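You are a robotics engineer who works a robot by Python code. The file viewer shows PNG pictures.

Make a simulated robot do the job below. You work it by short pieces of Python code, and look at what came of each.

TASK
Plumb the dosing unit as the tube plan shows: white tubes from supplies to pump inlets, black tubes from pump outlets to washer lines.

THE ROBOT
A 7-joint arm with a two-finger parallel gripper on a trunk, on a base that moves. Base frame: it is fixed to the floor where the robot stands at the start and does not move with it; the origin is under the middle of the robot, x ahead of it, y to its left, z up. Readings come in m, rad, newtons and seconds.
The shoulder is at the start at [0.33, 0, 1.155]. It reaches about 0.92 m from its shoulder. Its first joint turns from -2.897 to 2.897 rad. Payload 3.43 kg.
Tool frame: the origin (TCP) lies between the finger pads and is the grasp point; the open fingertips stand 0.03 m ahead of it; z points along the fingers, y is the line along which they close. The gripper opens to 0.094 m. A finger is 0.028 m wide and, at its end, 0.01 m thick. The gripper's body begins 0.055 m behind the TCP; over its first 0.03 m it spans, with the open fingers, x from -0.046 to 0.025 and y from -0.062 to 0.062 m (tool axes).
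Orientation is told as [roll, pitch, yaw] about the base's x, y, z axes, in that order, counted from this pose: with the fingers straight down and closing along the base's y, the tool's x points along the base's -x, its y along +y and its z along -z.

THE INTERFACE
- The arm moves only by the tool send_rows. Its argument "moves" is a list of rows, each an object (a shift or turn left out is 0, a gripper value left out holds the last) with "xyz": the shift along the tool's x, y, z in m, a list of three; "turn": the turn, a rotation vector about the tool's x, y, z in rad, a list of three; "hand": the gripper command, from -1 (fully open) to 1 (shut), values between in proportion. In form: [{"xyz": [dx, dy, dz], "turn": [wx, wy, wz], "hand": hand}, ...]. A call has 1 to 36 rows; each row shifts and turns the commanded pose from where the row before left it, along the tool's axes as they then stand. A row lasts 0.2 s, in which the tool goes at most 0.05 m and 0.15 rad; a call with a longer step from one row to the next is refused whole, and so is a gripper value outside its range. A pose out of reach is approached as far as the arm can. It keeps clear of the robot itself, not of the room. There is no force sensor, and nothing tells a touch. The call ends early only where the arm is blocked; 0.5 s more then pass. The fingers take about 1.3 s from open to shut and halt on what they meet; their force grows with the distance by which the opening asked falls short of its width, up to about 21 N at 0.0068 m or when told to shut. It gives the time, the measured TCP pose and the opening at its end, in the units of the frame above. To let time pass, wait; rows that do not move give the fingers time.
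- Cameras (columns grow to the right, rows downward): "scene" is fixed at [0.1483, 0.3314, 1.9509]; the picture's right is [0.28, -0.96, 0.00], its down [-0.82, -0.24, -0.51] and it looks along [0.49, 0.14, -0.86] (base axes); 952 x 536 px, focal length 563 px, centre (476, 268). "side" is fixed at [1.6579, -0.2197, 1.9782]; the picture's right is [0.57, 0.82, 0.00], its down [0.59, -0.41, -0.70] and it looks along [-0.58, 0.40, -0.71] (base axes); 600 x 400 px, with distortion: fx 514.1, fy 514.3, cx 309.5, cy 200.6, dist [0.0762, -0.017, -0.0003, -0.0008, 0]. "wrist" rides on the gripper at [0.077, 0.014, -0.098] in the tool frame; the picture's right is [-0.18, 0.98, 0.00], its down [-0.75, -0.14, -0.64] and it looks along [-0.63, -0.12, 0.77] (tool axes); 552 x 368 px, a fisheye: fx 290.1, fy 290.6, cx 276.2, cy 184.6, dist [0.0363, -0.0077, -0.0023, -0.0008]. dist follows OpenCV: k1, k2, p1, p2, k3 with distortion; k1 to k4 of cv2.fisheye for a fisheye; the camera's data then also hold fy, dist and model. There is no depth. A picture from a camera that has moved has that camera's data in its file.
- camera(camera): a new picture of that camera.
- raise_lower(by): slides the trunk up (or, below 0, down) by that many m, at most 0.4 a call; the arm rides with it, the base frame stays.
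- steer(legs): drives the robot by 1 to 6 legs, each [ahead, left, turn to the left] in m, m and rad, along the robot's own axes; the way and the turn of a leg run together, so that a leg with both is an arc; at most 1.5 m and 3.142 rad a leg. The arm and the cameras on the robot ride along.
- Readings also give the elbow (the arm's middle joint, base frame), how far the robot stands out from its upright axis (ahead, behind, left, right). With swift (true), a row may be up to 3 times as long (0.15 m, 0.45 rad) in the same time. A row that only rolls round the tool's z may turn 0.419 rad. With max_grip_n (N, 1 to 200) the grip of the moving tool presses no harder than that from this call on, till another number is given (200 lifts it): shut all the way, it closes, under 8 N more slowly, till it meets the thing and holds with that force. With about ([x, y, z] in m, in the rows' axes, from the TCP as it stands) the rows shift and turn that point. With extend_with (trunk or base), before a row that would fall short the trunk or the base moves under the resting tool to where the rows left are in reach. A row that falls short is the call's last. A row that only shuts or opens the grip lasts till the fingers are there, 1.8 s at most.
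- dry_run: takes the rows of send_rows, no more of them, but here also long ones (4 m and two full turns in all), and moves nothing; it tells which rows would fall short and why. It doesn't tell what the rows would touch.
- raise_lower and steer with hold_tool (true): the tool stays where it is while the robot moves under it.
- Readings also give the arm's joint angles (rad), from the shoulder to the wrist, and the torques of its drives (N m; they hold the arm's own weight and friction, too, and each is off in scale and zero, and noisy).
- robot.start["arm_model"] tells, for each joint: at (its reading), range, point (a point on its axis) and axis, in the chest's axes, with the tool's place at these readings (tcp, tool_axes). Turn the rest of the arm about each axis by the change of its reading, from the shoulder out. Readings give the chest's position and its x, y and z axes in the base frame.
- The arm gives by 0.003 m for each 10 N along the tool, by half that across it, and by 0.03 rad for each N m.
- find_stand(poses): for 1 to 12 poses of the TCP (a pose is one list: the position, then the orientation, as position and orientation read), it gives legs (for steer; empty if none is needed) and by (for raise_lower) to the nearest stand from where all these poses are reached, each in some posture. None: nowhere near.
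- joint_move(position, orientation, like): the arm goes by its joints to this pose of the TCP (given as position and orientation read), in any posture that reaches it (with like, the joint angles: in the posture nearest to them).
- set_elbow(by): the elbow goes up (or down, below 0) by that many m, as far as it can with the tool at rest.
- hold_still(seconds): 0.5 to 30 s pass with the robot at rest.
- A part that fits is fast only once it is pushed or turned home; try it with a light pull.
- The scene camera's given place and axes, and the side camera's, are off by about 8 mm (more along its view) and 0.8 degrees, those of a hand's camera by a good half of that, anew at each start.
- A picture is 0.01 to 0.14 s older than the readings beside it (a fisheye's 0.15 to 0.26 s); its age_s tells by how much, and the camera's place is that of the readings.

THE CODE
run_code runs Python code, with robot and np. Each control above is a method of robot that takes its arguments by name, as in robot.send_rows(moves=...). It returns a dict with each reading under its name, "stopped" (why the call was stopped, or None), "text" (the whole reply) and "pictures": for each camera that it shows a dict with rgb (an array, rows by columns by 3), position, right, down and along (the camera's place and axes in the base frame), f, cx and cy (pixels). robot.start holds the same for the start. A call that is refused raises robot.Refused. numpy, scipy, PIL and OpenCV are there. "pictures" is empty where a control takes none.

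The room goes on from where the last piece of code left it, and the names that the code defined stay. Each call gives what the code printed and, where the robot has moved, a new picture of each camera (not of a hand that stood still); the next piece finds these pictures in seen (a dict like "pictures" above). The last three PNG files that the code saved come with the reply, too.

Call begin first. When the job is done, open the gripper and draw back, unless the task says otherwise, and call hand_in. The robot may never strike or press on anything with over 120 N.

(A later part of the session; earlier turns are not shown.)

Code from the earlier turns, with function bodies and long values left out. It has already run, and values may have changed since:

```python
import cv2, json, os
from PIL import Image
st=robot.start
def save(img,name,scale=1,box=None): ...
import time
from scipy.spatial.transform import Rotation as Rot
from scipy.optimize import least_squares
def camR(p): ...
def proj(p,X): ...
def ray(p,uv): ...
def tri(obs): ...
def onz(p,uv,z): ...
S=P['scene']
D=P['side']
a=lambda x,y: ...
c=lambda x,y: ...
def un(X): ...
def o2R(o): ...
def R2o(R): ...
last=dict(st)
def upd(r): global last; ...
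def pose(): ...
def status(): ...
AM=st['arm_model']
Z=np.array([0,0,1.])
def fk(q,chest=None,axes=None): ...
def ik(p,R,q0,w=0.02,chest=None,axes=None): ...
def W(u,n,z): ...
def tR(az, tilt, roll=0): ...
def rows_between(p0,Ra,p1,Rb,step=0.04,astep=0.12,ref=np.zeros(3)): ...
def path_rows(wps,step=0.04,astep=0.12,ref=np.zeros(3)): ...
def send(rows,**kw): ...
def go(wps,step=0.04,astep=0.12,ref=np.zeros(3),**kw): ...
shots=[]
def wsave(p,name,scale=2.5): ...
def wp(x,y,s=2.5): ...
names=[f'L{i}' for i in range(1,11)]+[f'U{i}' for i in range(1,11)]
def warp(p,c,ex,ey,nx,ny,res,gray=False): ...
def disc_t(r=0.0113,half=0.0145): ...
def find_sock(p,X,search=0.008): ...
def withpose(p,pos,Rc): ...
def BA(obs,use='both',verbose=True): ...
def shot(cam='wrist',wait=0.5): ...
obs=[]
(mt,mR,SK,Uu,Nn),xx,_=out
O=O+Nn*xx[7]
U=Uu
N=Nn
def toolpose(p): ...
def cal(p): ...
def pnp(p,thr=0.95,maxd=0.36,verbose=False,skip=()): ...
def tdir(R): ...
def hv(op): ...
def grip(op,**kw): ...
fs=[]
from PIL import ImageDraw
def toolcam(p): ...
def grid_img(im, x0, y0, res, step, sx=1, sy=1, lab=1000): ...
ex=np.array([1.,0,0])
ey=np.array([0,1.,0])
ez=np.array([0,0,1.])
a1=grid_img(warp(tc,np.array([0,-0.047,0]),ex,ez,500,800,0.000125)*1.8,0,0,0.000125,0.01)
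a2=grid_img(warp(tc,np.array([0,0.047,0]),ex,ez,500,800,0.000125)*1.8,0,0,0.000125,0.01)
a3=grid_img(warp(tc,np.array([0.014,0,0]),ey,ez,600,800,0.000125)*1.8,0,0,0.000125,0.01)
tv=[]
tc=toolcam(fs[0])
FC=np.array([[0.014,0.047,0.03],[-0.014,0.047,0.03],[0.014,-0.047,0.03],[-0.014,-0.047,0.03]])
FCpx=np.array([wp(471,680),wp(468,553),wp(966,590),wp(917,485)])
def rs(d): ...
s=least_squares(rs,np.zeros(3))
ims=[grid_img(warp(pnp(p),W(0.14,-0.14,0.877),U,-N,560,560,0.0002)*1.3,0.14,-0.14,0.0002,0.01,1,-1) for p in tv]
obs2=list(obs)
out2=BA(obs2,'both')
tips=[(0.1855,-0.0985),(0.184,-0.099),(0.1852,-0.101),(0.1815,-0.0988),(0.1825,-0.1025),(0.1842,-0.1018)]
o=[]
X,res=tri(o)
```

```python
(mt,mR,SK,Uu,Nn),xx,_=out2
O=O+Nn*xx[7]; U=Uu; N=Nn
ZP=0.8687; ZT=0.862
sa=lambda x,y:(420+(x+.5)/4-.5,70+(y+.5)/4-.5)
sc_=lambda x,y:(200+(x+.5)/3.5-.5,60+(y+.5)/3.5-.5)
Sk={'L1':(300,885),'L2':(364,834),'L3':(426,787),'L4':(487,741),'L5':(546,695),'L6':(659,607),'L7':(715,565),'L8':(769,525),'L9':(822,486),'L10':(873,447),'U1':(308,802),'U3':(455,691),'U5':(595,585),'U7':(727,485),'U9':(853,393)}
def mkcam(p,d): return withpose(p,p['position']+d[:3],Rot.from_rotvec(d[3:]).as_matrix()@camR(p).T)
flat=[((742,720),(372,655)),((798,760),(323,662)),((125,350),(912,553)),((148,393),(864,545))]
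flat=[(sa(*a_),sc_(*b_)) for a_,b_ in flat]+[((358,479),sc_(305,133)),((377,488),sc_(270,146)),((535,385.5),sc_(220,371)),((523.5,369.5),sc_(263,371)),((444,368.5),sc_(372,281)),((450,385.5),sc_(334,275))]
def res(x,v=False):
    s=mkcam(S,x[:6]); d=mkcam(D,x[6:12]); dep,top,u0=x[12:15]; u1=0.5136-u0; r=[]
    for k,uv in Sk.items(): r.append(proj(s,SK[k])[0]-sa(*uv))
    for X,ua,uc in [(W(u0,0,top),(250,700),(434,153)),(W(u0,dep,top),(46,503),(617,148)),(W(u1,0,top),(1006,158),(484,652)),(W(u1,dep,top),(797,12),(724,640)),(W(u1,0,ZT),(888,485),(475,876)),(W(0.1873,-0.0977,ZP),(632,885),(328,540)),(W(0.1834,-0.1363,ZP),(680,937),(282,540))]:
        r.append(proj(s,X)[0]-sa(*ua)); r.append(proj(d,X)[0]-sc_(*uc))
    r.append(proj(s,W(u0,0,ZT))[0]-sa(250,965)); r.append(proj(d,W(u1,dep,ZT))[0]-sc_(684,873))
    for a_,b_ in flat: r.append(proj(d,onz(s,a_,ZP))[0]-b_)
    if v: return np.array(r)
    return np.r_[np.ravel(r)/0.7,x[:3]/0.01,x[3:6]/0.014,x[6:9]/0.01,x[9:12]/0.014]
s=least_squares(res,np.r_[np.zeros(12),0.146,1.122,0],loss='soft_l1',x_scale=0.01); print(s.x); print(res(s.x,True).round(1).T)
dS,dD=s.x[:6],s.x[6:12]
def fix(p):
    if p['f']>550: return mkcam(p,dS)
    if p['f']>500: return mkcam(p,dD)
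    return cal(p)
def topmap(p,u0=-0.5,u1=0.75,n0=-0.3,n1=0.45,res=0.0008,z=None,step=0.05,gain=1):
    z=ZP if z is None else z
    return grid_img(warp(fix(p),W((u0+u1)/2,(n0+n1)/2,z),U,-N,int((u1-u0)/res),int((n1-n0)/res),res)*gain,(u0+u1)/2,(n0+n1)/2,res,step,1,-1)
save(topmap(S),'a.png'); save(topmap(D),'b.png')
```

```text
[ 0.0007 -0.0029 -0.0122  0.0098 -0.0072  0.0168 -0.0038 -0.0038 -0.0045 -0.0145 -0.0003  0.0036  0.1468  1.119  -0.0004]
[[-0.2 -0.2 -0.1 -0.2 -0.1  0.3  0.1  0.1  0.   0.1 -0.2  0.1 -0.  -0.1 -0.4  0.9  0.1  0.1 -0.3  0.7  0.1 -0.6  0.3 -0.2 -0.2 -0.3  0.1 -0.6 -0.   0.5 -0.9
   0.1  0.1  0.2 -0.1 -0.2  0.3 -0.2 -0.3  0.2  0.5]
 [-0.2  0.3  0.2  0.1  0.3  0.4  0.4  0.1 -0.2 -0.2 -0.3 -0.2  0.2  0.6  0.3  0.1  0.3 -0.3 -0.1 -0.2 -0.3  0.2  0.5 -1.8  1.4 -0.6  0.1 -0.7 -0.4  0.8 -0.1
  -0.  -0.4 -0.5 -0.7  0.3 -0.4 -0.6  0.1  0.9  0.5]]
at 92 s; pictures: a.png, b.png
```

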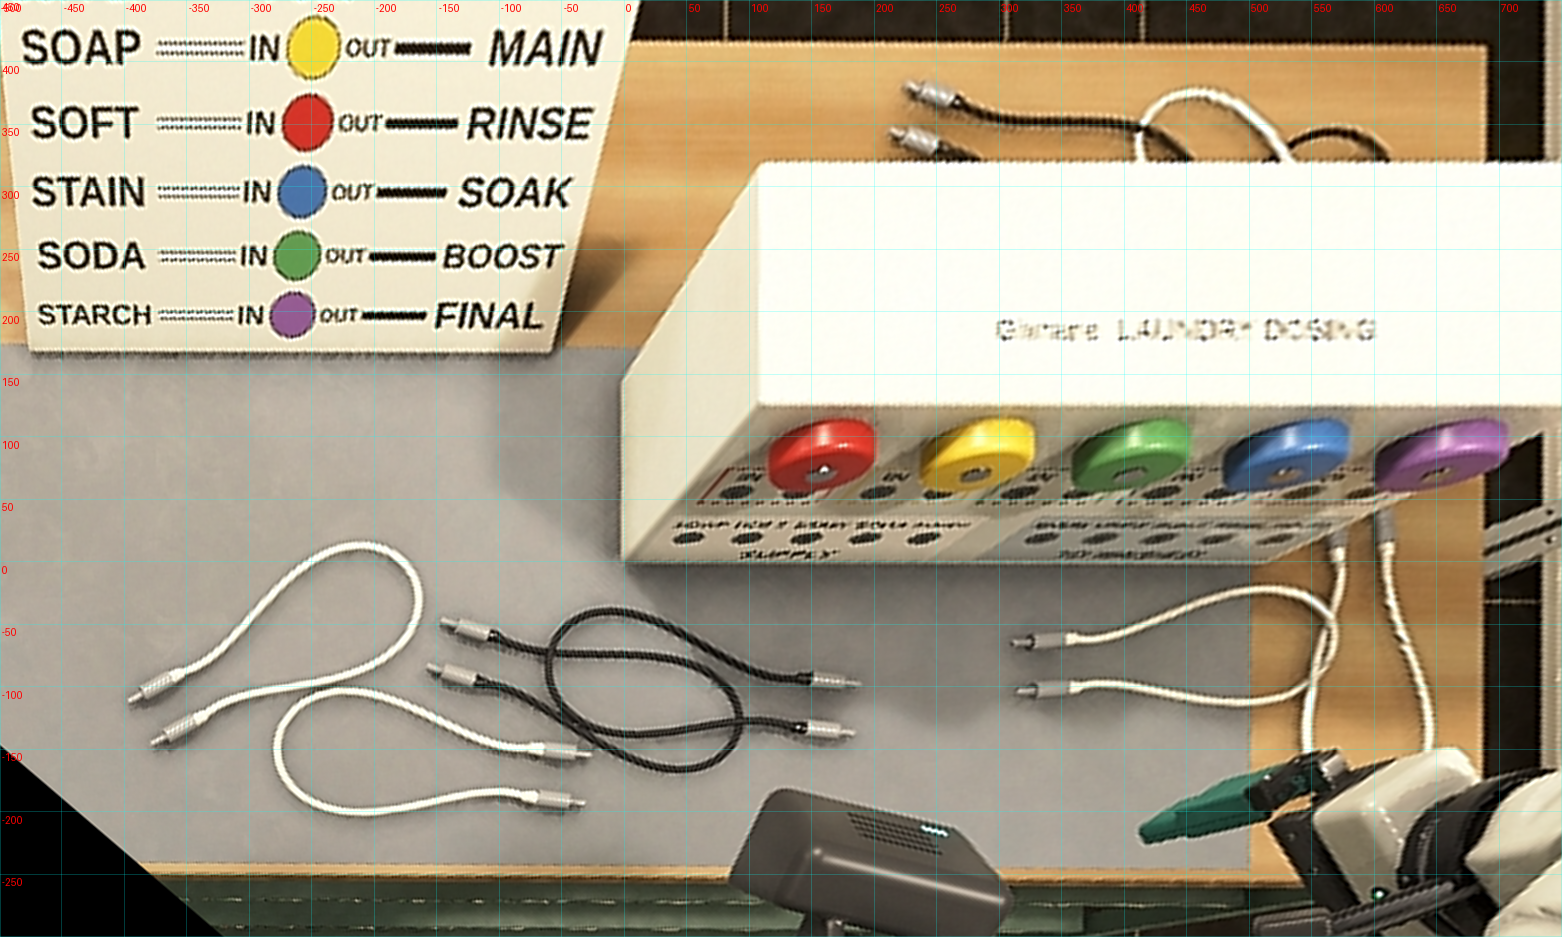

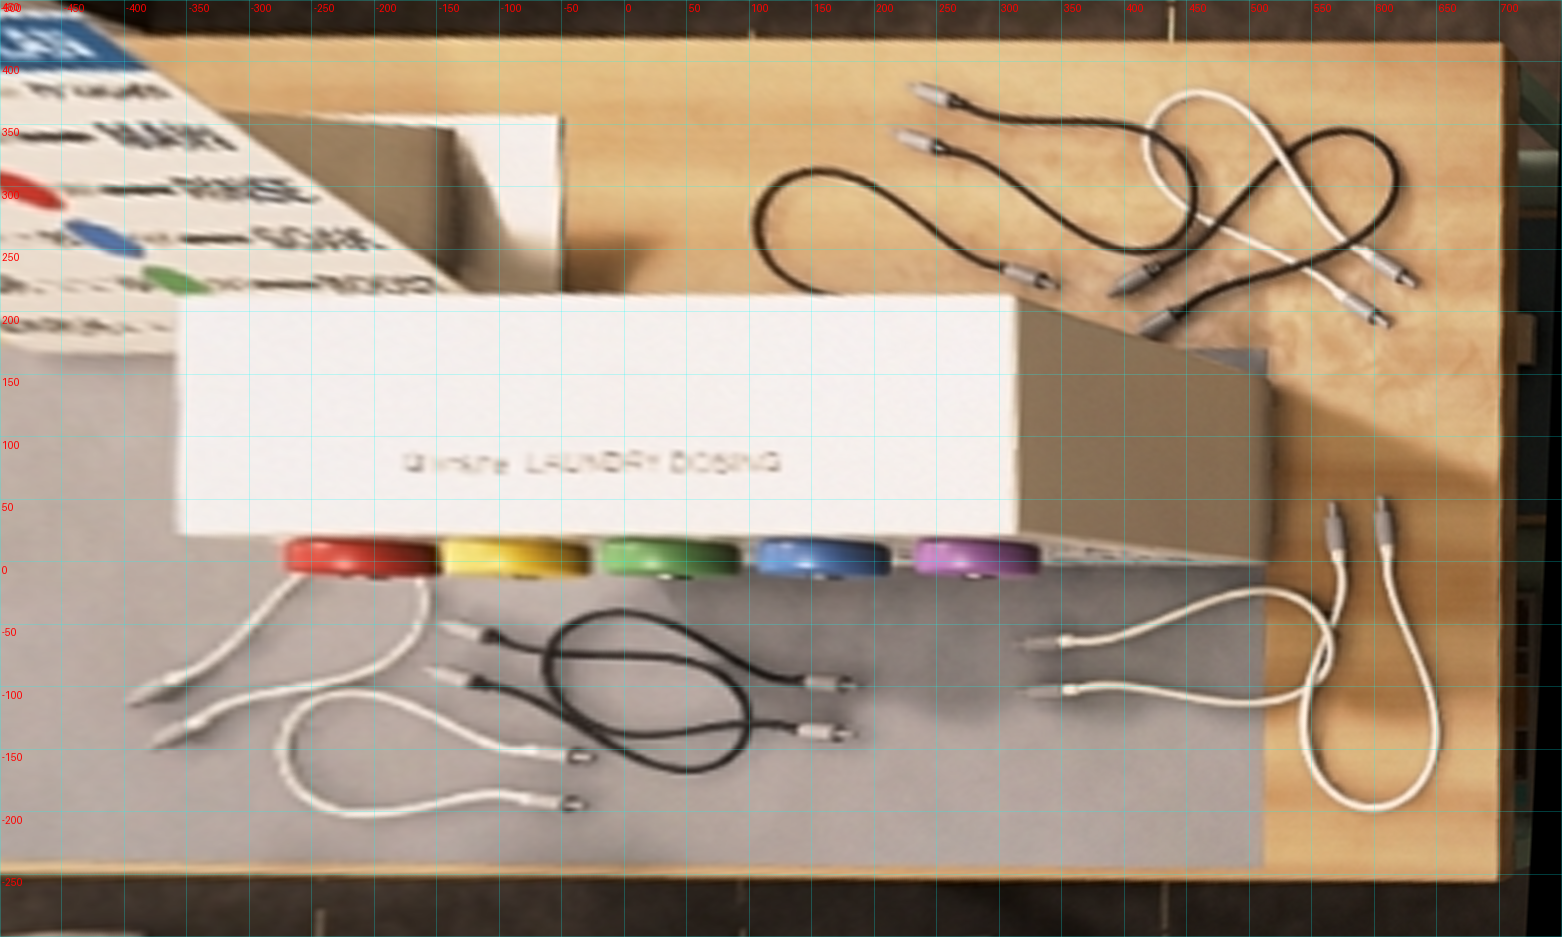

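```python
from scipy.ndimage import map_coordinates, gaussian_filter
from scipy.optimize import minimize
DIM=dict(rb=0.007,lb=0.026,rs=0.003,ls=0.012,rt=0.0042,lt=0.011)
def azdir(az,el=0):
    a=np.radians(az);e=np.radians(el); return (np.cos(a)*N-np.sin(a)*U)*np.cos(e)+Z*np.sin(e)
def occl(C,X,P,d,r,s0,s1):
    # is the segment C->X blocked by the cylinder?
    v=X-C; a0=(C-P)@d; av=v@d; c=(C-P)-a0*d; w=v-av[:,None]*d
    A=(w*w).sum(1); B=w@c; Cc=c@c-r*r; disc=B*B-A*Cc; ok=disc>0; sq=np.sqrt(np.maximum(disc,0))
    t0=(-B-sq)/A; t1=(-B+sq)/A; av=np.where(np.abs(av)<1e-9,1e-9,av)
    ta=(s0-a0)/av; tb=(s1-a0)/av; lo=np.maximum(t0,np.minimum(ta,tb)); hi=np.minimum(np.minimum(t1,np.maximum(ta,tb)),1)
    return ok&(hi>lo)
def plug_edges(C,P,d,D_=None,boot=True):
    D_=D_ or DIM; c=(C-P)-((C-P)@d)*d; h=np.linalg.norm(c); e1=c/h; e2=np.cross(d,e1); pts=[];tan=[];wt=[]
    parts=[(D_['rb'],-D_['lb'],0,14,1.),(D_['rs'],0,D_['ls'],7,1.)]+([(D_['rt'],-D_['lb']-D_['lt'],-D_['lb'],5,.5)] if boot else [])
    for j,(r,s0,s1,n,w) in enumerate(parts):
        ph=np.arccos(min(r/h,0.999)); ss=s0+(s1-s0)*(np.arange(n)+.5)/n
        for sg in(1,-1):
            pts.append(P+ss[:,None]*d+r*(np.cos(ph)*e1+sg*np.sin(ph)*e2)); tan.append(np.tile(d,(n,1))); wt.append(np.full(n,w))
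        for s in ([s0,s1] if j==0 else [s1] if j==1 else []):
            m=20 if j==0 else 12; a=(np.arange(m)+.5)/m*2*np.pi
            pts.append(P+s*d+r*(np.cos(a)[:,None]*e1+np.sin(a)[:,None]*e2)); tan.append(-np.sin(a)[:,None]*e1+np.cos(a)[:,None]*e2); wt.append(np.full(m,w))
    X=np.vstack(pts);T=np.vstack(tan);w=np.concatenate(wt); vis=np.ones(len(X),bool)
    for r,s0,s1,_,_ in parts: vis&=~occl(C,X,P,d,r-0.0001,s0+0.0001,s1-0.0001)
    return X[vis],T[vis],w[vis]
def grads(p,sig):
    g=p.setdefault('_g',{})
    if sig not in g:
        im=np.log(np.asarray(p['rgb'],float).mean(2)+25)
        g[sig]=(gaussian_filter(im,sig,order=(0,1))*sig,gaussian_filter(im,sig,order=(1,0))*sig)
    return g[sig]
def escore(p,P,d,sig=0.7,D_=None,maskf=None):
    X,T,w=plug_edges(np.asarray(p['position']),P,d,D_)
    if maskf is not None: k=maskf(X); X,T,w=X[k],T[k],w[k]
    uv=proj(p,X); t=proj(p,X+T*1e-4)-uv; t/=np.linalg.norm(t,axis=1)[:,None]+1e-12
    gx,gy=grads(p,sig); cc=[uv[:,1],uv[:,0]]
    a=map_coordinates(gx,cc,order=1); b=map_coordinates(gy,cc,order=1)
    gn=np.abs(-a*t[:,1]+b*t[:,0]); gt=np.abs(a*t[:,0]+b*t[:,1])
    return float((w*(np.sqrt(gn+0.002)-0.7*np.sqrt(gt+0.002))).sum()/w.sum())
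def fit_table(ps,u,n,az,rng=0.006,arng=10,z=None,el=0):
    z=ZP if z is None else z
    f=lambda x,sig:-sum(escore(p,W(x[0]/1000,x[1]/1000,z),azdir(x[2],el),sig) for p in ps)/len(ps)
    g=np.arange(-rng,rng+1e-6,0.0015)*1000
    c=sorted((f((u*1000+a,n*1000+b,az+c_),1.3),u*1000+a,n*1000+b,az+c_) for a in g for b in g for c_ in np.arange(-arng,arng+.1,5))[:5]
    best=min((minimize(f,x[1:],args=(0.8,),method='Nelder-Mead',options=dict(initial_simplex=np.array(x[1:])+np.vstack([np.zeros(3),np.diag([.7,.7,2.5])]),xatol=.05,fatol=1e-5)) for x in c),key=lambda s:s.fun)
    return best.x[0]/1000,best.x[1]/1000,best.x[2],-best.fun
def overlay(p,plugs,half=55,scale=5,centre=None,gain=1.4,marks=(),both=False):
    P,d=plugs[0]; c=proj(p,P-0.012*d if centre is None else centre)[0]
    M=np.array([[-scale,0,scale*(c[0]+half)],[0,-scale,scale*(c[1]+half)]]) if p['f']<400 else np.array([[scale,0,scale*(half-c[0])],[0,scale,scale*(half-c[1])]])
    im=cv2.warpAffine(np.ascontiguousarray(p['rgb']).astype(np.float32),M,(int(2*half*scale),)*2,flags=cv2.INTER_CUBIC)
    im=np.clip(im*gain,0,255).astype(np.uint8); raw=im.copy()
    for P,d in plugs:
        X,_,_=plug_edges(np.asarray(p['position']),P,d)
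        for uv in proj(p,X): cv2.circle(im,tuple(int(round(v)) for v in M@np.r_[uv,1]),1,(255,0,0),-1)
    for X in marks: cv2.drawMarker(im,tuple(int(round(v)) for v in M@np.r_[proj(p,X)[0],1]),(0,255,255),cv2.MARKER_CROSS,10,1)
    return np.hstack([raw,im]) if both else im
tq=[pnp(p) for p in tv]
t0=time.time(); f1=fit_table(tq[3:],0.171,-0.135,-96); f2=fit_table(tq[3:],0.175,-0.097,-96); print(f1,f2,time.time()-t0)
def fd(x):
    D_=dict(zip(DIM,x[:6]/1000)); return -sum(escore(p,W(x[7+3*j]/1000,x[8+3*j]/1000,x[6]/1000),azdir(x[9+3*j]),0.7,D_) for p in tq[3:] for j in(0,1))
x0=np.r_[np.array(list(DIM.values()))*1000,ZP*1000,f1[0]*1000,f1[1]*1000,f1[2],f2[0]*1000,f2[1]*1000,f2[2]]
s=minimize(fd,x0,method='Nelder-Mead',options=dict(initial_simplex=x0+np.vstack([np.zeros(13),np.eye(13)*.5]),maxfev=3000,xatol=.02)); print(s.x)
save(np.hstack([overlay(p,[(W(f[0],f[1],ZP),azdir(f[2])) for f in(f1,f2)],half=50) for p in tq[3:]]),'a.png')
```

```text
(np.float64(0.16931316249724107), np.float64(-0.13614258723868647), np.float64(-96.87742311789737), np.float64(0.16126730141941267)) (np.float64(0.17272012300729161), np.float64(-0.10010395526975892), np.float64(-102.69508262359511), np.float64(0.12495946227497275)) 4.3994059562683105
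[   4.4418   26.1333    2.6872   11.9429    4.472    10.0573  868.0457  169.9789 -135.7665  -96.3374  173.7026  -99.5212 -101.8222]
at 92 s; pictures: a.png
```

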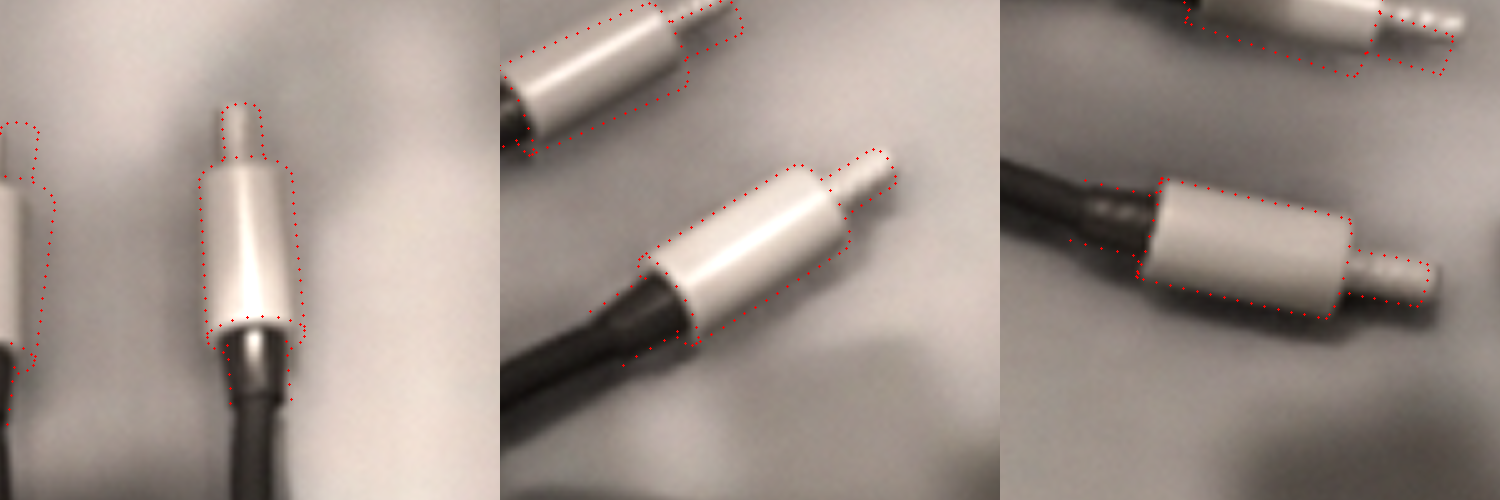

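```python
DIM.update(rb=0.0065,lb=0.026,rs=0.003,ls=0.012,rt=0.004,lt=0.011)
def armpts(q):
    p,R,J=fk(q); return p,R,J
def boxdist(X,lo,hi):
    Y=np.atleast_2d(un(X)); return np.linalg.norm(np.maximum(np.maximum(np.array(lo)-Y,Y-np.array(hi)),0),axis=1)
BOXES={'unit':((0,0,0.8),(0.514,0.147,1.12)),'pumps':((0.022,-0.025,1.04),(0.492,0,1.11)),'table':((-0.85,-0.255,0),(0.70,0.42,ZT)),'sign':((-0.48,0.16,0.8),(-0.05,0.36,1.15))}
def toolpts(op=0.03):
    g=[]
    for x in(-0.025,0.025):
        for y in np.linspace(-0.062,0.062,5):
            for z in(-0.055,-0.11): g.append((x,y,z))
    for y in(-0.02,0.02):
        for z in(-0.055,-0.09): g.append((-0.046,y,z))
    return np.array(g)
def clear(p,R,q=None):
    o={}
    G=p+toolpts()@R.T; cam=p+R@np.array([0.08,0.016,-0.104]); wr=p-0.205*R[:,2]; fl=p-0.135*R[:,2]
    for k,(lo,hi) in BOXES.items():
        d={'body':boxdist(G,lo,hi).min(),'cam':boxdist(cam,lo,hi)[0]-0.025,'wrist':boxdist(wr,lo,hi)[0]-0.075,'flange':boxdist(fl,lo,hi)[0]-0.047}
        if q is not None:
            J=fk(q)[2]; s=np.linspace(0,1,8)[:,None]
            d['fore']=boxdist(J[3]+(J[5]-J[3])*s,lo,hi).min()-0.085; d['upper']=boxdist(J[1]+(J[3]-J[1])*s,lo,hi).min()-0.075
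        for a_,v in d.items():
            if v<0.04: o[k+'-'+a_]=round(float(v),3)
    return o
grip(0.05)
go([(W(0.25,-0.14,1.02),tR(45,0)),(W(0.335,-0.125,0.97),tR(90,5))]); status(); print(clear(*pose(),last['joint angles']))
p=pnp(shot())
def look(p,u,n,half=0.06,res=0.0002,gain=1.2,z=None):
    k=int(2*half/res); return grid_img(warp(p,W(u,n,ZP if z is None else z),U,-N,k,k,res)*gain,u,n,res,0.01,1,-1)
f1=fit_table([p],0.325,-0.103,93); f2=fit_table([p],0.322,-0.064,93); print(f1,f2)
save(np.hstack([look(p,0.34,-0.085),overlay(p,[(W(f[0],f[1],ZP),azdir(f[2])) for f in(f1,f2)],half=75,scale=4)]),'a.png')
```

```text
pose error [ 0.0012 -0.0006 -0.002 ] 0.007
t 95.6 un [ 0.3362 -0.1256  0.968 ] o [0.001, -0.091, 2.574] open 0.0499 q [ 0.21  1.56 -2.1   2.14  1.31 -1.06 -0.6 ] elbow [ 0.5433 -0.3682  1.328 ] chest [ 0.206  -0.5247  1.3484]
{'pumps-body': 0.038, 'pumps-fore': 0.032}
(np.float64(0.3286336617900405), np.float64(-0.10241204976384553), np.float64(96.2786493690393), np.float64(0.16818753358663496)) (np.float64(0.3257987399713931), np.float64(-0.06409025232462712), np.float64(95.38681283598518), np.float64(0.1828504673087853))
at 96 s; pictures: scene, wrist, side, a.png
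```

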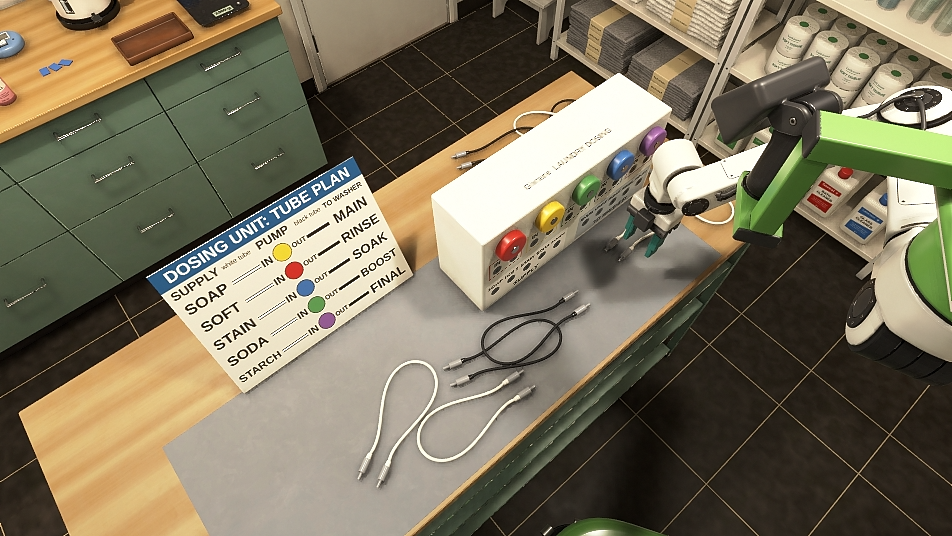

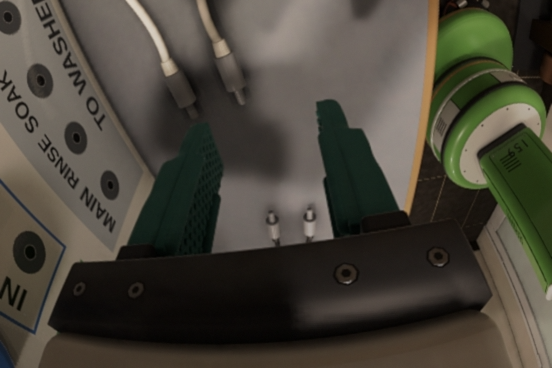

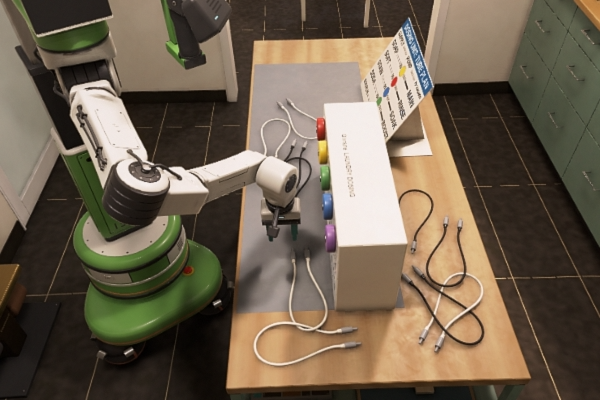

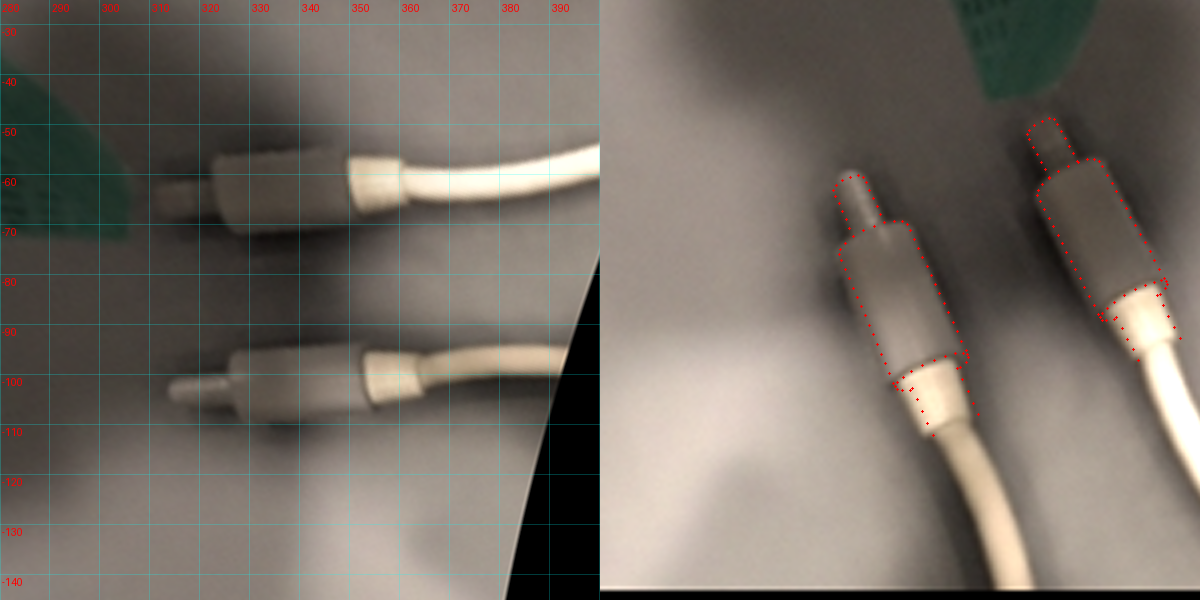

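```python
DIM.update(rb=0.007,rt=0.0047)
TILT=40; KC=np.array([0.014,0,0.03])
def grasp_pose(P,az,tilt=TILT,back=0.0025,below=0.0062):
    R=tR(az,tilt); d=azdir(az); K=P-d*(back+0.028*np.cos(np.radians(tilt)))-Z*below
    return K-R@KC,R
def gofrom(q,wps,step=0.04,astep=0.12,ref=np.zeros(3),**kw):
    p,R=q['tp'],q['Ra']; rows=[]
    for p1,R1 in wps:
        R1=R if R1 is None else R1
        rows+=rows_between(p,R,np.array(p1),R1,step,astep,ref); p,R=np.array(p1),R1
    return send(rows,**kw)
Pg=W(0.3283,-0.1025,ZP); azg=95
gp,gR=grasp_pose(Pg,azg)
q,e=ik(gp,gR,last['joint angles']); print(q,e,clear(gp,gR,q))
grip(0.03)
go([(gp+Z*0.025,gR)]); p=pnp(shot(),verbose=True); status(); print(clear(*pose(),last['joint angles']))
f=fit_table([p],0.3283,-0.1025,95,0.003,5); print(f, un(p['tp'])-un(gp))
save(overlay(p,[(W(f[0],f[1],ZP),azdir(f[2]))],both=True),'a.png')
```

```text
[ 0.3066  1.1267 -1.8073  1.5512  1.8377 -1.239  -1.5222] 0.00043912944331978997 {'unit-body': 0.03, 'unit-wrist': 0.013, 'unit-fore': 0.003, 'pumps-wrist': -0.012, 'pumps-flange': 0.032, 'pumps-fore': -0.022, 'table-cam': 0.036}
pnp ['L6', 'L7'] [-0.     -0.0006 -0.0003  0.      0.0002  0.0002] rms 0.07024332485202588
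t 99.1 un [ 0.3606 -0.0988  0.92  ] o [-0.003, -0.697, 2.669] open 0.0299 q [ 0.27  1.26 -1.9   1.58  1.97 -1.14 -1.54] elbow [ 0.53   -0.3917  1.2304] chest [ 0.2066 -0.5267  1.3558]
{'unit-body': 0.029, 'unit-wrist': 0.013, 'unit-fore': 0.003, 'pumps-body': 0.021, 'pumps-wrist': -0.012, 'pumps-flange': 0.021, 'pumps-fore': -0.022}
(np.float64(0.33197730616081356), np.float64(-0.10219941050171036), np.float64(92.98771212490965), np.float64(0.14679310563885936)) [-0.0001  0.0018  0.0247]
at 99 s; pictures: scene, wrist, side, a.png
```

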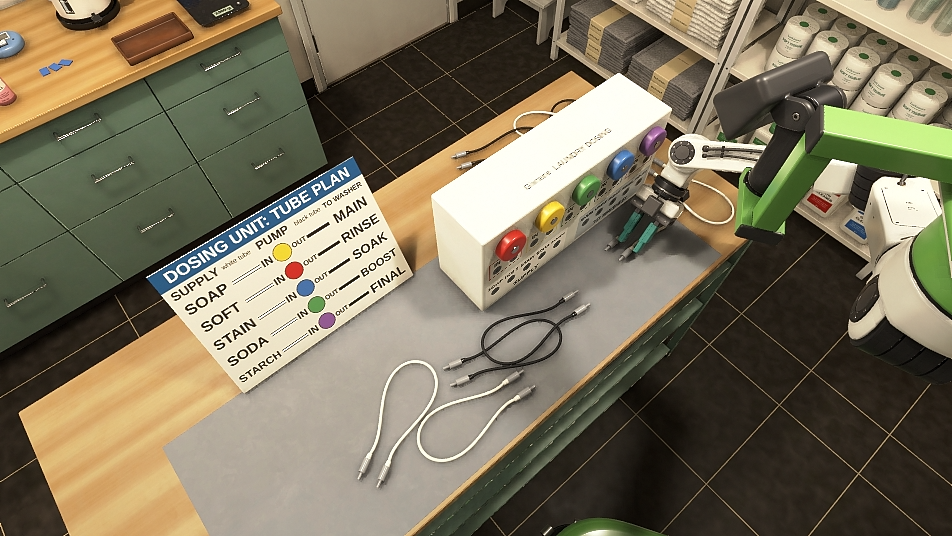

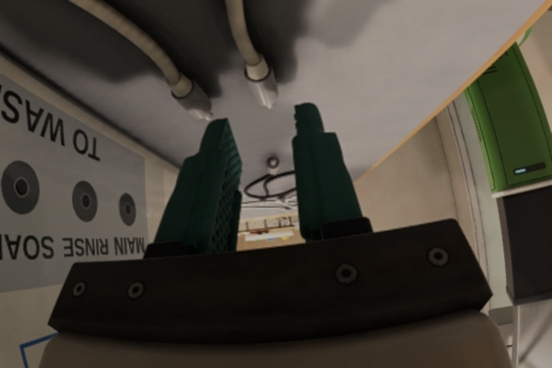

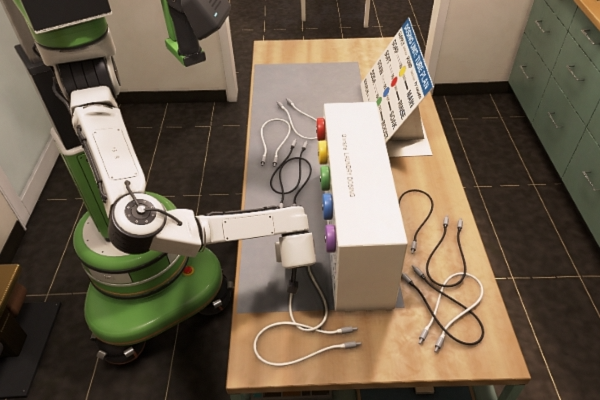

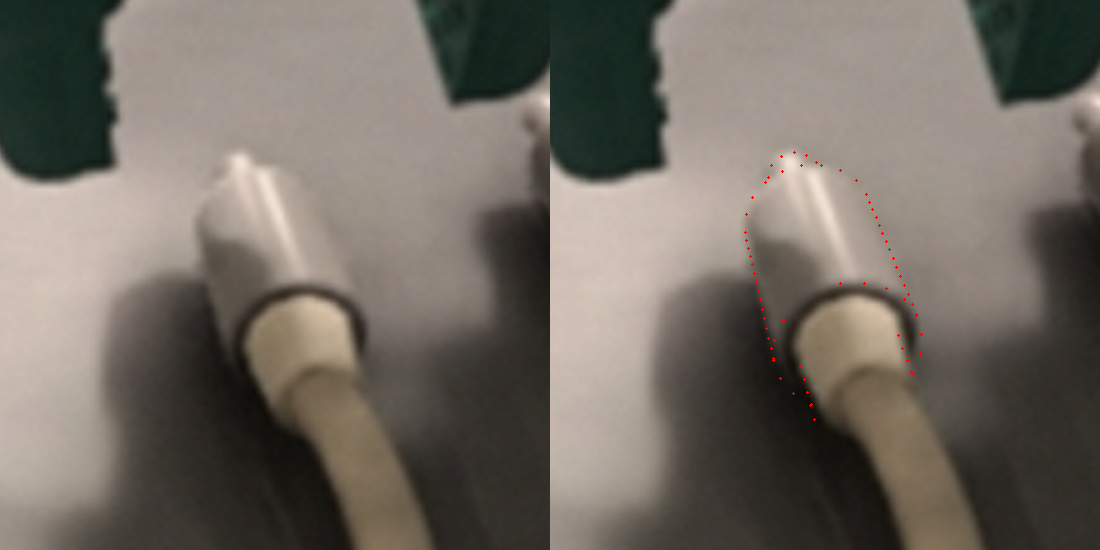

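```python
def axis6(q):
    # joint 6 axis in the base frame
    R=np.eye(3)
    for i in range(5):
        ax=np.array(AM['axis'][i]); R=R@Rot.from_rotvec(ax/np.linalg.norm(ax)*(q[i]-AM['at'][i])).as_matrix()
    return R@np.array(AM['axis'][5])
def ring(c,a,r,n=16):
    e1=np.cross(a,[0.3,0.5,0.8]);e1/=np.linalg.norm(e1);e2=np.cross(a,e1); t=np.arange(n)/n*2*np.pi
    return c+r*(np.cos(t)[:,None]*e1+np.sin(t)[:,None]*e2)
def armcloud(q,chest=None):
    p,R,J=fk(q,chest); a=axis6(q); o={}
    o['wrist']=np.vstack([ring(J[5]+a*s,a,0.047) for s in(-0.075,-0.03,0.01,0.055)])
    f=J[5]-J[4]; f/=np.linalg.norm(f)
    o['fore']=np.vstack([ring(J[5]-f*s-a*0.035,f,0.05) for s in(0.05,0.1,0.15,0.2)]+[ring(J[5]-f*s,f,0.07) for s in(0.25,0.3)])
    o['elbow']=np.vstack([ring(J[3],v,0.08) for v in np.eye(3)])
    o['flange']=np.vstack([ring(p-R[:,2]*s,R[:,2],0.047) for s in(0.115,0.15)])
    return o
def drawpts(pic,X,box,scale):
    im=cv2.resize(np.ascontiguousarray(pic['rgb'][box[1]:box[3],box[0]:box[2]]),None,fx=scale,fy=scale,interpolation=cv2.INTER_CUBIC)
    for uv in proj(fix(pic),X): cv2.circle(im,(int((uv[0]-box[0]+.5)*scale),int((uv[1]-box[1]+.5)*scale)),2,(255,0,0),-1)
    return im
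c1=np.vstack(list(armcloud(st['joint angles'],np.array(st['chest position'])).values())); c2=np.vstack(list(armcloud(last['joint angles']).values()))
save(np.hstack([drawpts(S,c1,(690,80,952,330),3),drawpts(seen['side'],c2,(100,130,350,317),4)[:748].repeat(1,0)[np.r_[0:748,747,747]]]),'b.png')
pA=pnp(shots[-2]); pB=p
ims=[]
for q_,h,s_ in((pA,45,6),(pB,45,6)): ims.append(overlay(q_,[(W(0.3283,-0.1025,ZP),azdir(95))],half=h,scale=s_))
save(np.hstack(ims),'a.png')
```

```text
at 99 s; pictures: b.png, a.png
```

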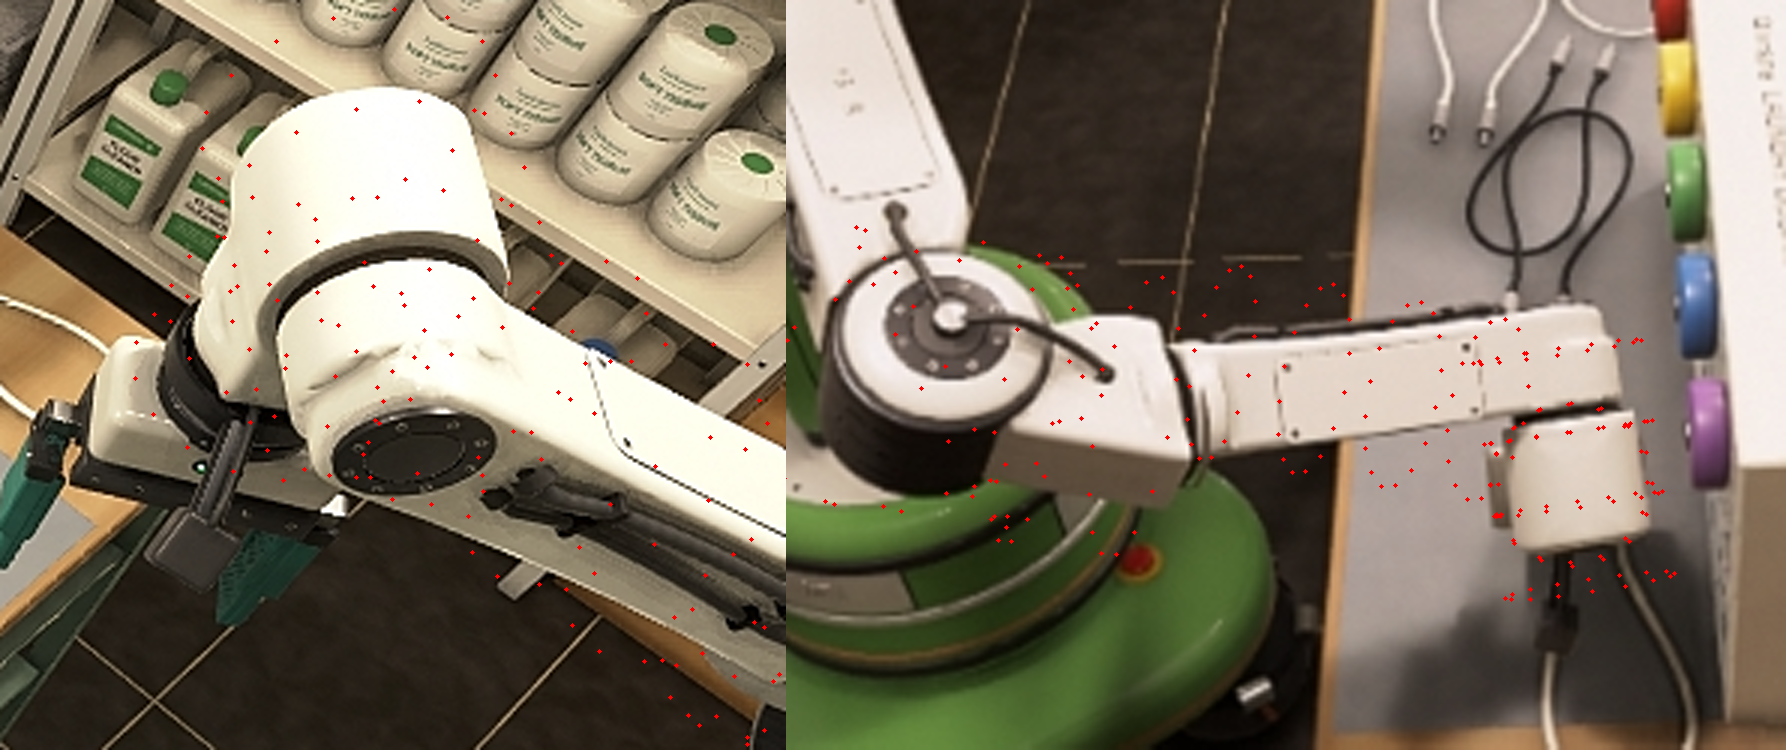

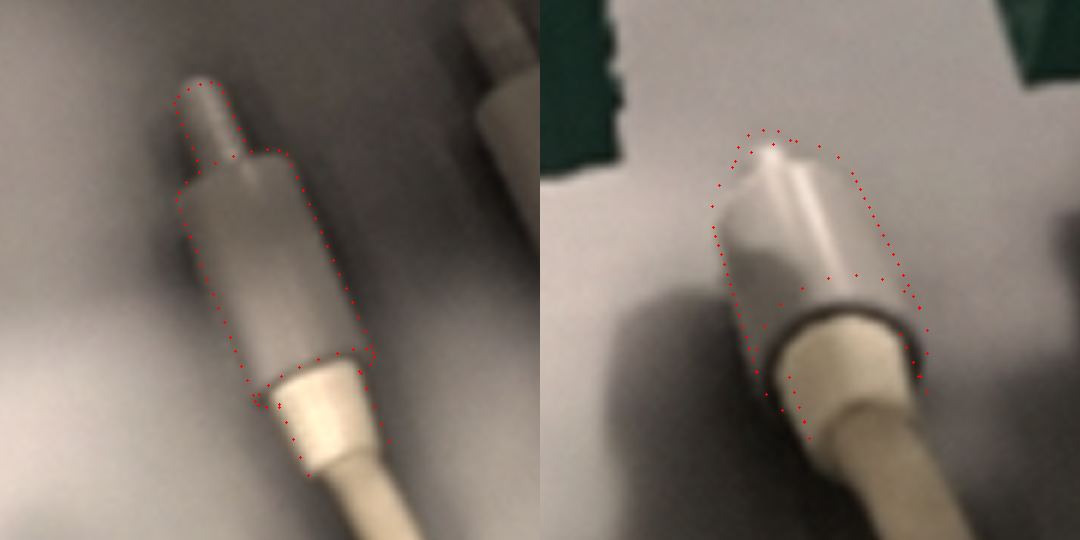

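```python
def armcloud(q,chest=None):
    p,R,J=fk(q,chest); a=axis6(q); o={}
    o['wrist']=np.vstack([ring(J[5]+a*s,a,0.043) for s in(-0.10,-0.065,-0.03,0.005,0.04)])
    f=J[5]-J[4]; f/=np.linalg.norm(f)
    o['fore']=np.vstack([ring(J[5]-f*s-a*0.065,f,0.047) for s in(0.05,0.1,0.15,0.2)]+[ring(J[5]-f*s-a*0.03,f,0.07) for s in(0.22,0.3)])
    o['elbow']=np.vstack([ring(J[3],v,0.085) for v in np.eye(3)])
    s=np.linspace(0.2,0.9,5); up=J[3]-J[1]
    o['upper']=np.vstack([ring(J[1]+up*t,up/np.linalg.norm(up),0.07) for t in s])
    o['flange']=np.vstack([ring(p-R[:,2]*s,R[:,2],0.043) for s in(0.115,0.15)])
    return o
def clear(p,R,q=None,lim=0.03,chest=None):
    o={}; cl=armcloud(q,chest) if q is not None else {}
    cl['body']=p+toolpts()@R.T; c=p+R@np.array([0.08,0.016,-0.104]); cl['cam']=np.vstack([ring(c,v,0.025) for v in np.eye(3)])
    for k,(lo,hi) in BOXES.items():
        for a_,X in cl.items():
            v=boxdist(X,lo,hi).min()
            if v<lim: o[k+'-'+a_]=round(float(v),3)
    return o
print(clear(*pose(),last['joint angles']))
for rb in(0.006,0.0065,0.007):
    D_=dict(DIM,rb=rb)
    f=lambda x:-sum(escore(q_,W(x[0]/1000,x[1]/1000,x[2]/1000),azdir(x[3],x[4]),0.8,D_) for q_ in(pA,pB))
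    x0=np.array([328.3,-102.5,867.6,95,0]); s=minimize(f,x0,method='Nelder-Mead',options=dict(initial_simplex=x0+np.vstack([np.zeros(5),np.diag([.5,.5,.5,1.5,1.5])]))); print(rb,s.x,s.fun)
    if rb==0.0065: xb=s.x
DIM['rb']=0.0065
save(np.hstack([overlay(q_,[(W(*(xb[:3]/1000)),azdir(xb[3],xb[4]))],half=45,scale=6) for q_ in(pA,pB)]),'a.png')
```

```text
{'unit-body': 0.029, 'pumps-wrist': 0.02, 'pumps-flange': 0.024, 'pumps-body': 0.021}
0.006 [ 327.7952 -101.7733  867.1666   94.6869    2.0589] -0.29813608016563553
0.0065 [ 328.2383 -102.3636  867.4856   94.2534    1.3777] -0.3040593840891302
0.007 [ 328.1146 -102.2174  867.0566   93.7893    1.5244] -0.3132652793192699
at 99 s; pictures: a.png
```

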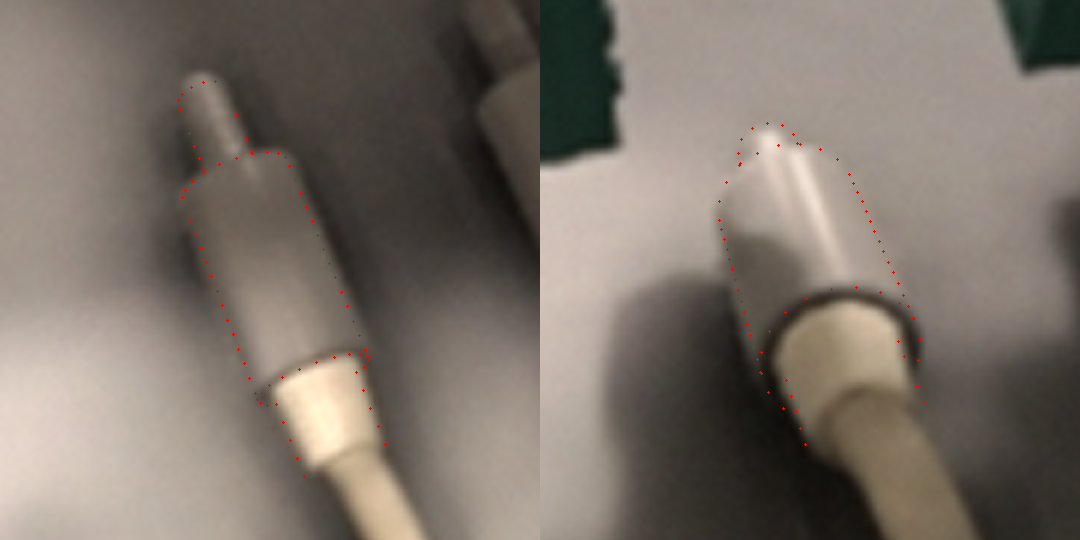

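```python
ZP=0.8672; ZT=0.860; DIM.update(rb=0.0068,ls=0.0125,rt=0.005)
Pg=W(0.3281,-0.1022,ZP); azg=94
gp,gR=grasp_pose(Pg,azg,below=0.0058)
gofrom(p,[(gp+Z*0.01,gR),(gp,gR)],step=0.008); p=pnp(shot(),verbose=True); print(un(p['tp'])-un(gp),tdir(p['Ra'])); p0=p
grip(0); p=pnp(shot()); status(); print(last['opening'],un(p['tp'])-un(gp))
save(np.hstack([overlay(q_,[(Pg,azdir(azg))],half=45,scale=6) for q_ in(p0,p)]),'a.png')
```

```text
[-0.0001  0.0005  0.0002] [94.37 39.94  0.01]
t 102.2 un [ 0.3594 -0.1001  0.8938] o [0.001, -0.696, 2.655] open 0.0128 q [ 0.27  1.21 -1.91  1.54  1.94 -1.12 -1.56] elbow [ 0.5238 -0.3951  1.2109] chest [ 0.2066 -0.5267  1.3558]
0.0128 [-0.0005  0.0001  0.0005]
at 102 s; pictures: scene, wrist, side, a.png
```

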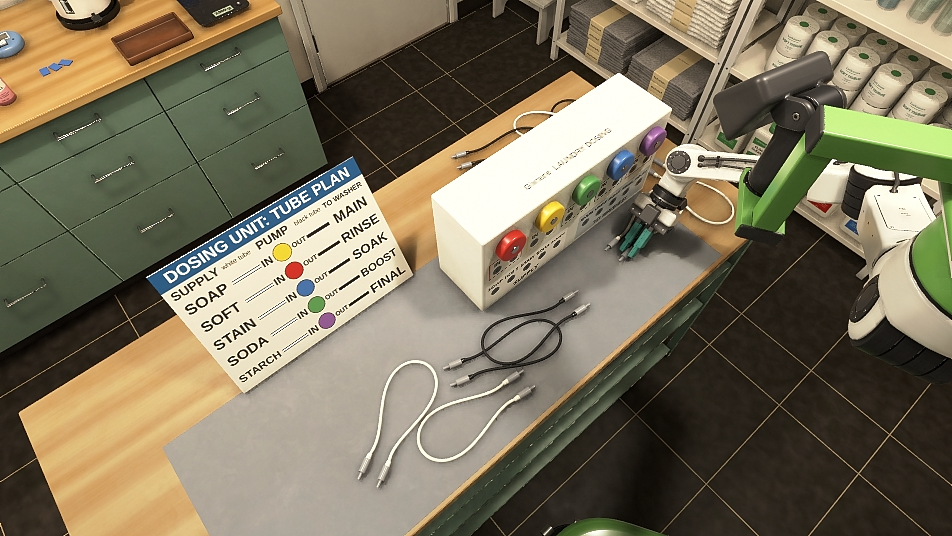

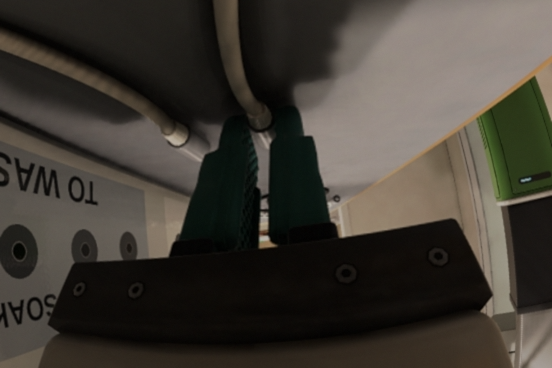

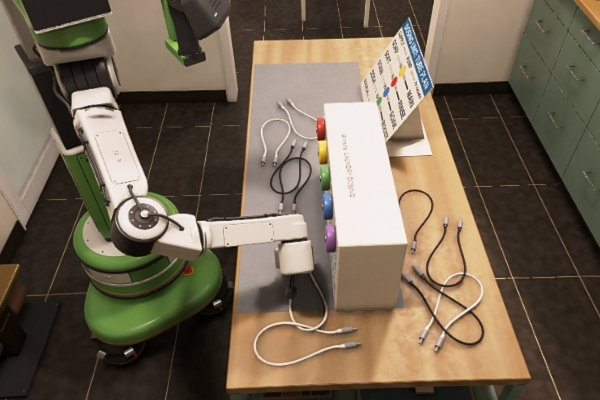

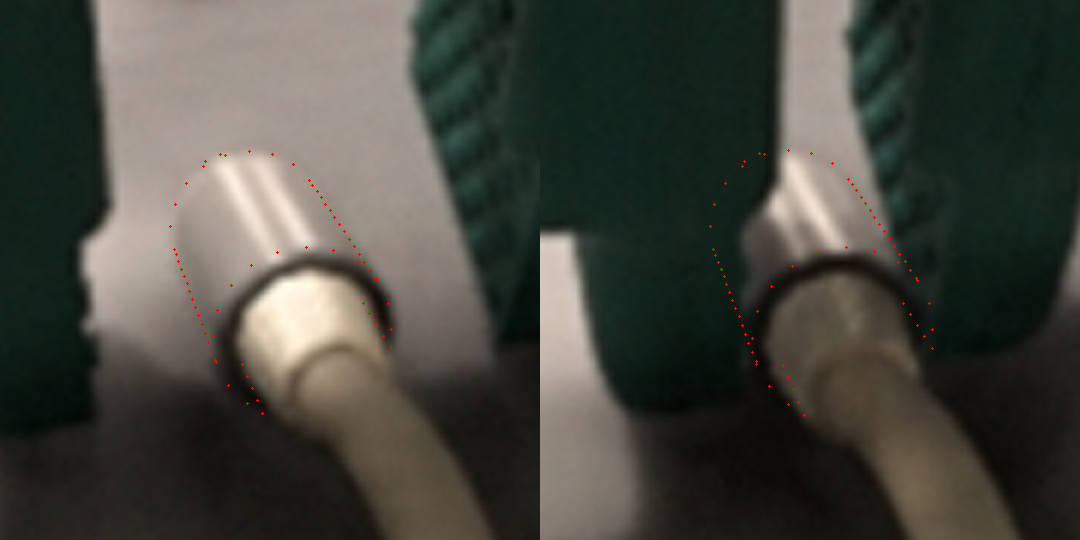

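```python
Ph=p['Ra'].T@(Pg-p['tp']); dh=p['Ra'].T@azdir(azg); print(Ph,dh); pgrip=p
def inhand(q,Ph_=None,dh_=None):
    return q['tp']+q['Ra']@(Ph if Ph_ is None else Ph_), q['Ra']@(dh if dh_ is None else dh_)
def handview(q,half=32,scale=8,both=False,Ph_=None,dh_=None,gain=1.8):
    return overlay(q,[inhand(q,Ph_,dh_)],half=half,scale=scale,centre=q['tp']+q['Ra']@np.array([0.003,0,0.026]),both=both,gain=gain)
gofrom(p,[(gp+Z*0.02-N*0.005,gR),(gp+Z*0.08-N*0.03,gR)],step=0.015); p=pnp(shot()); status()
save(np.hstack([handview(pgrip),handview(p,both=True)]),'a.png')
def fixedviews(name='b.png',bs=(400,150,760,430),bd=(200,90,440,390)):
    a=shot('scene',0)['rgb'][bs[1]:bs[3],bs[0]:bs[2]]; b=shot('side',0)['rgb'][bd[1]:bd[3],bd[0]:bd[2]]
    H=800; f=lambda x:cv2.resize(np.ascontiguousarray(x),(int(x.shape[1]*H/x.shape[0]),H),interpolation=cv2.INTER_CUBIC)
    save(np.hstack([f(a),f(b)]),name)
fixedviews()
```

```text
[-0.0075 -0.      0.041 ] [-0.7667 -0.006   0.642 ]
t 104.5 un [ 0.3608 -0.1314  0.9739] o [0.0, -0.698, 2.649] open 0.0128 q [ 0.4   1.36 -1.89  1.8   1.99 -1.12 -1.43] elbow [ 0.5568 -0.4358  1.2641] chest [ 0.2054 -0.5265  1.3563]
at 105 s; pictures: scene, wrist, side, a.png, b.png
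```

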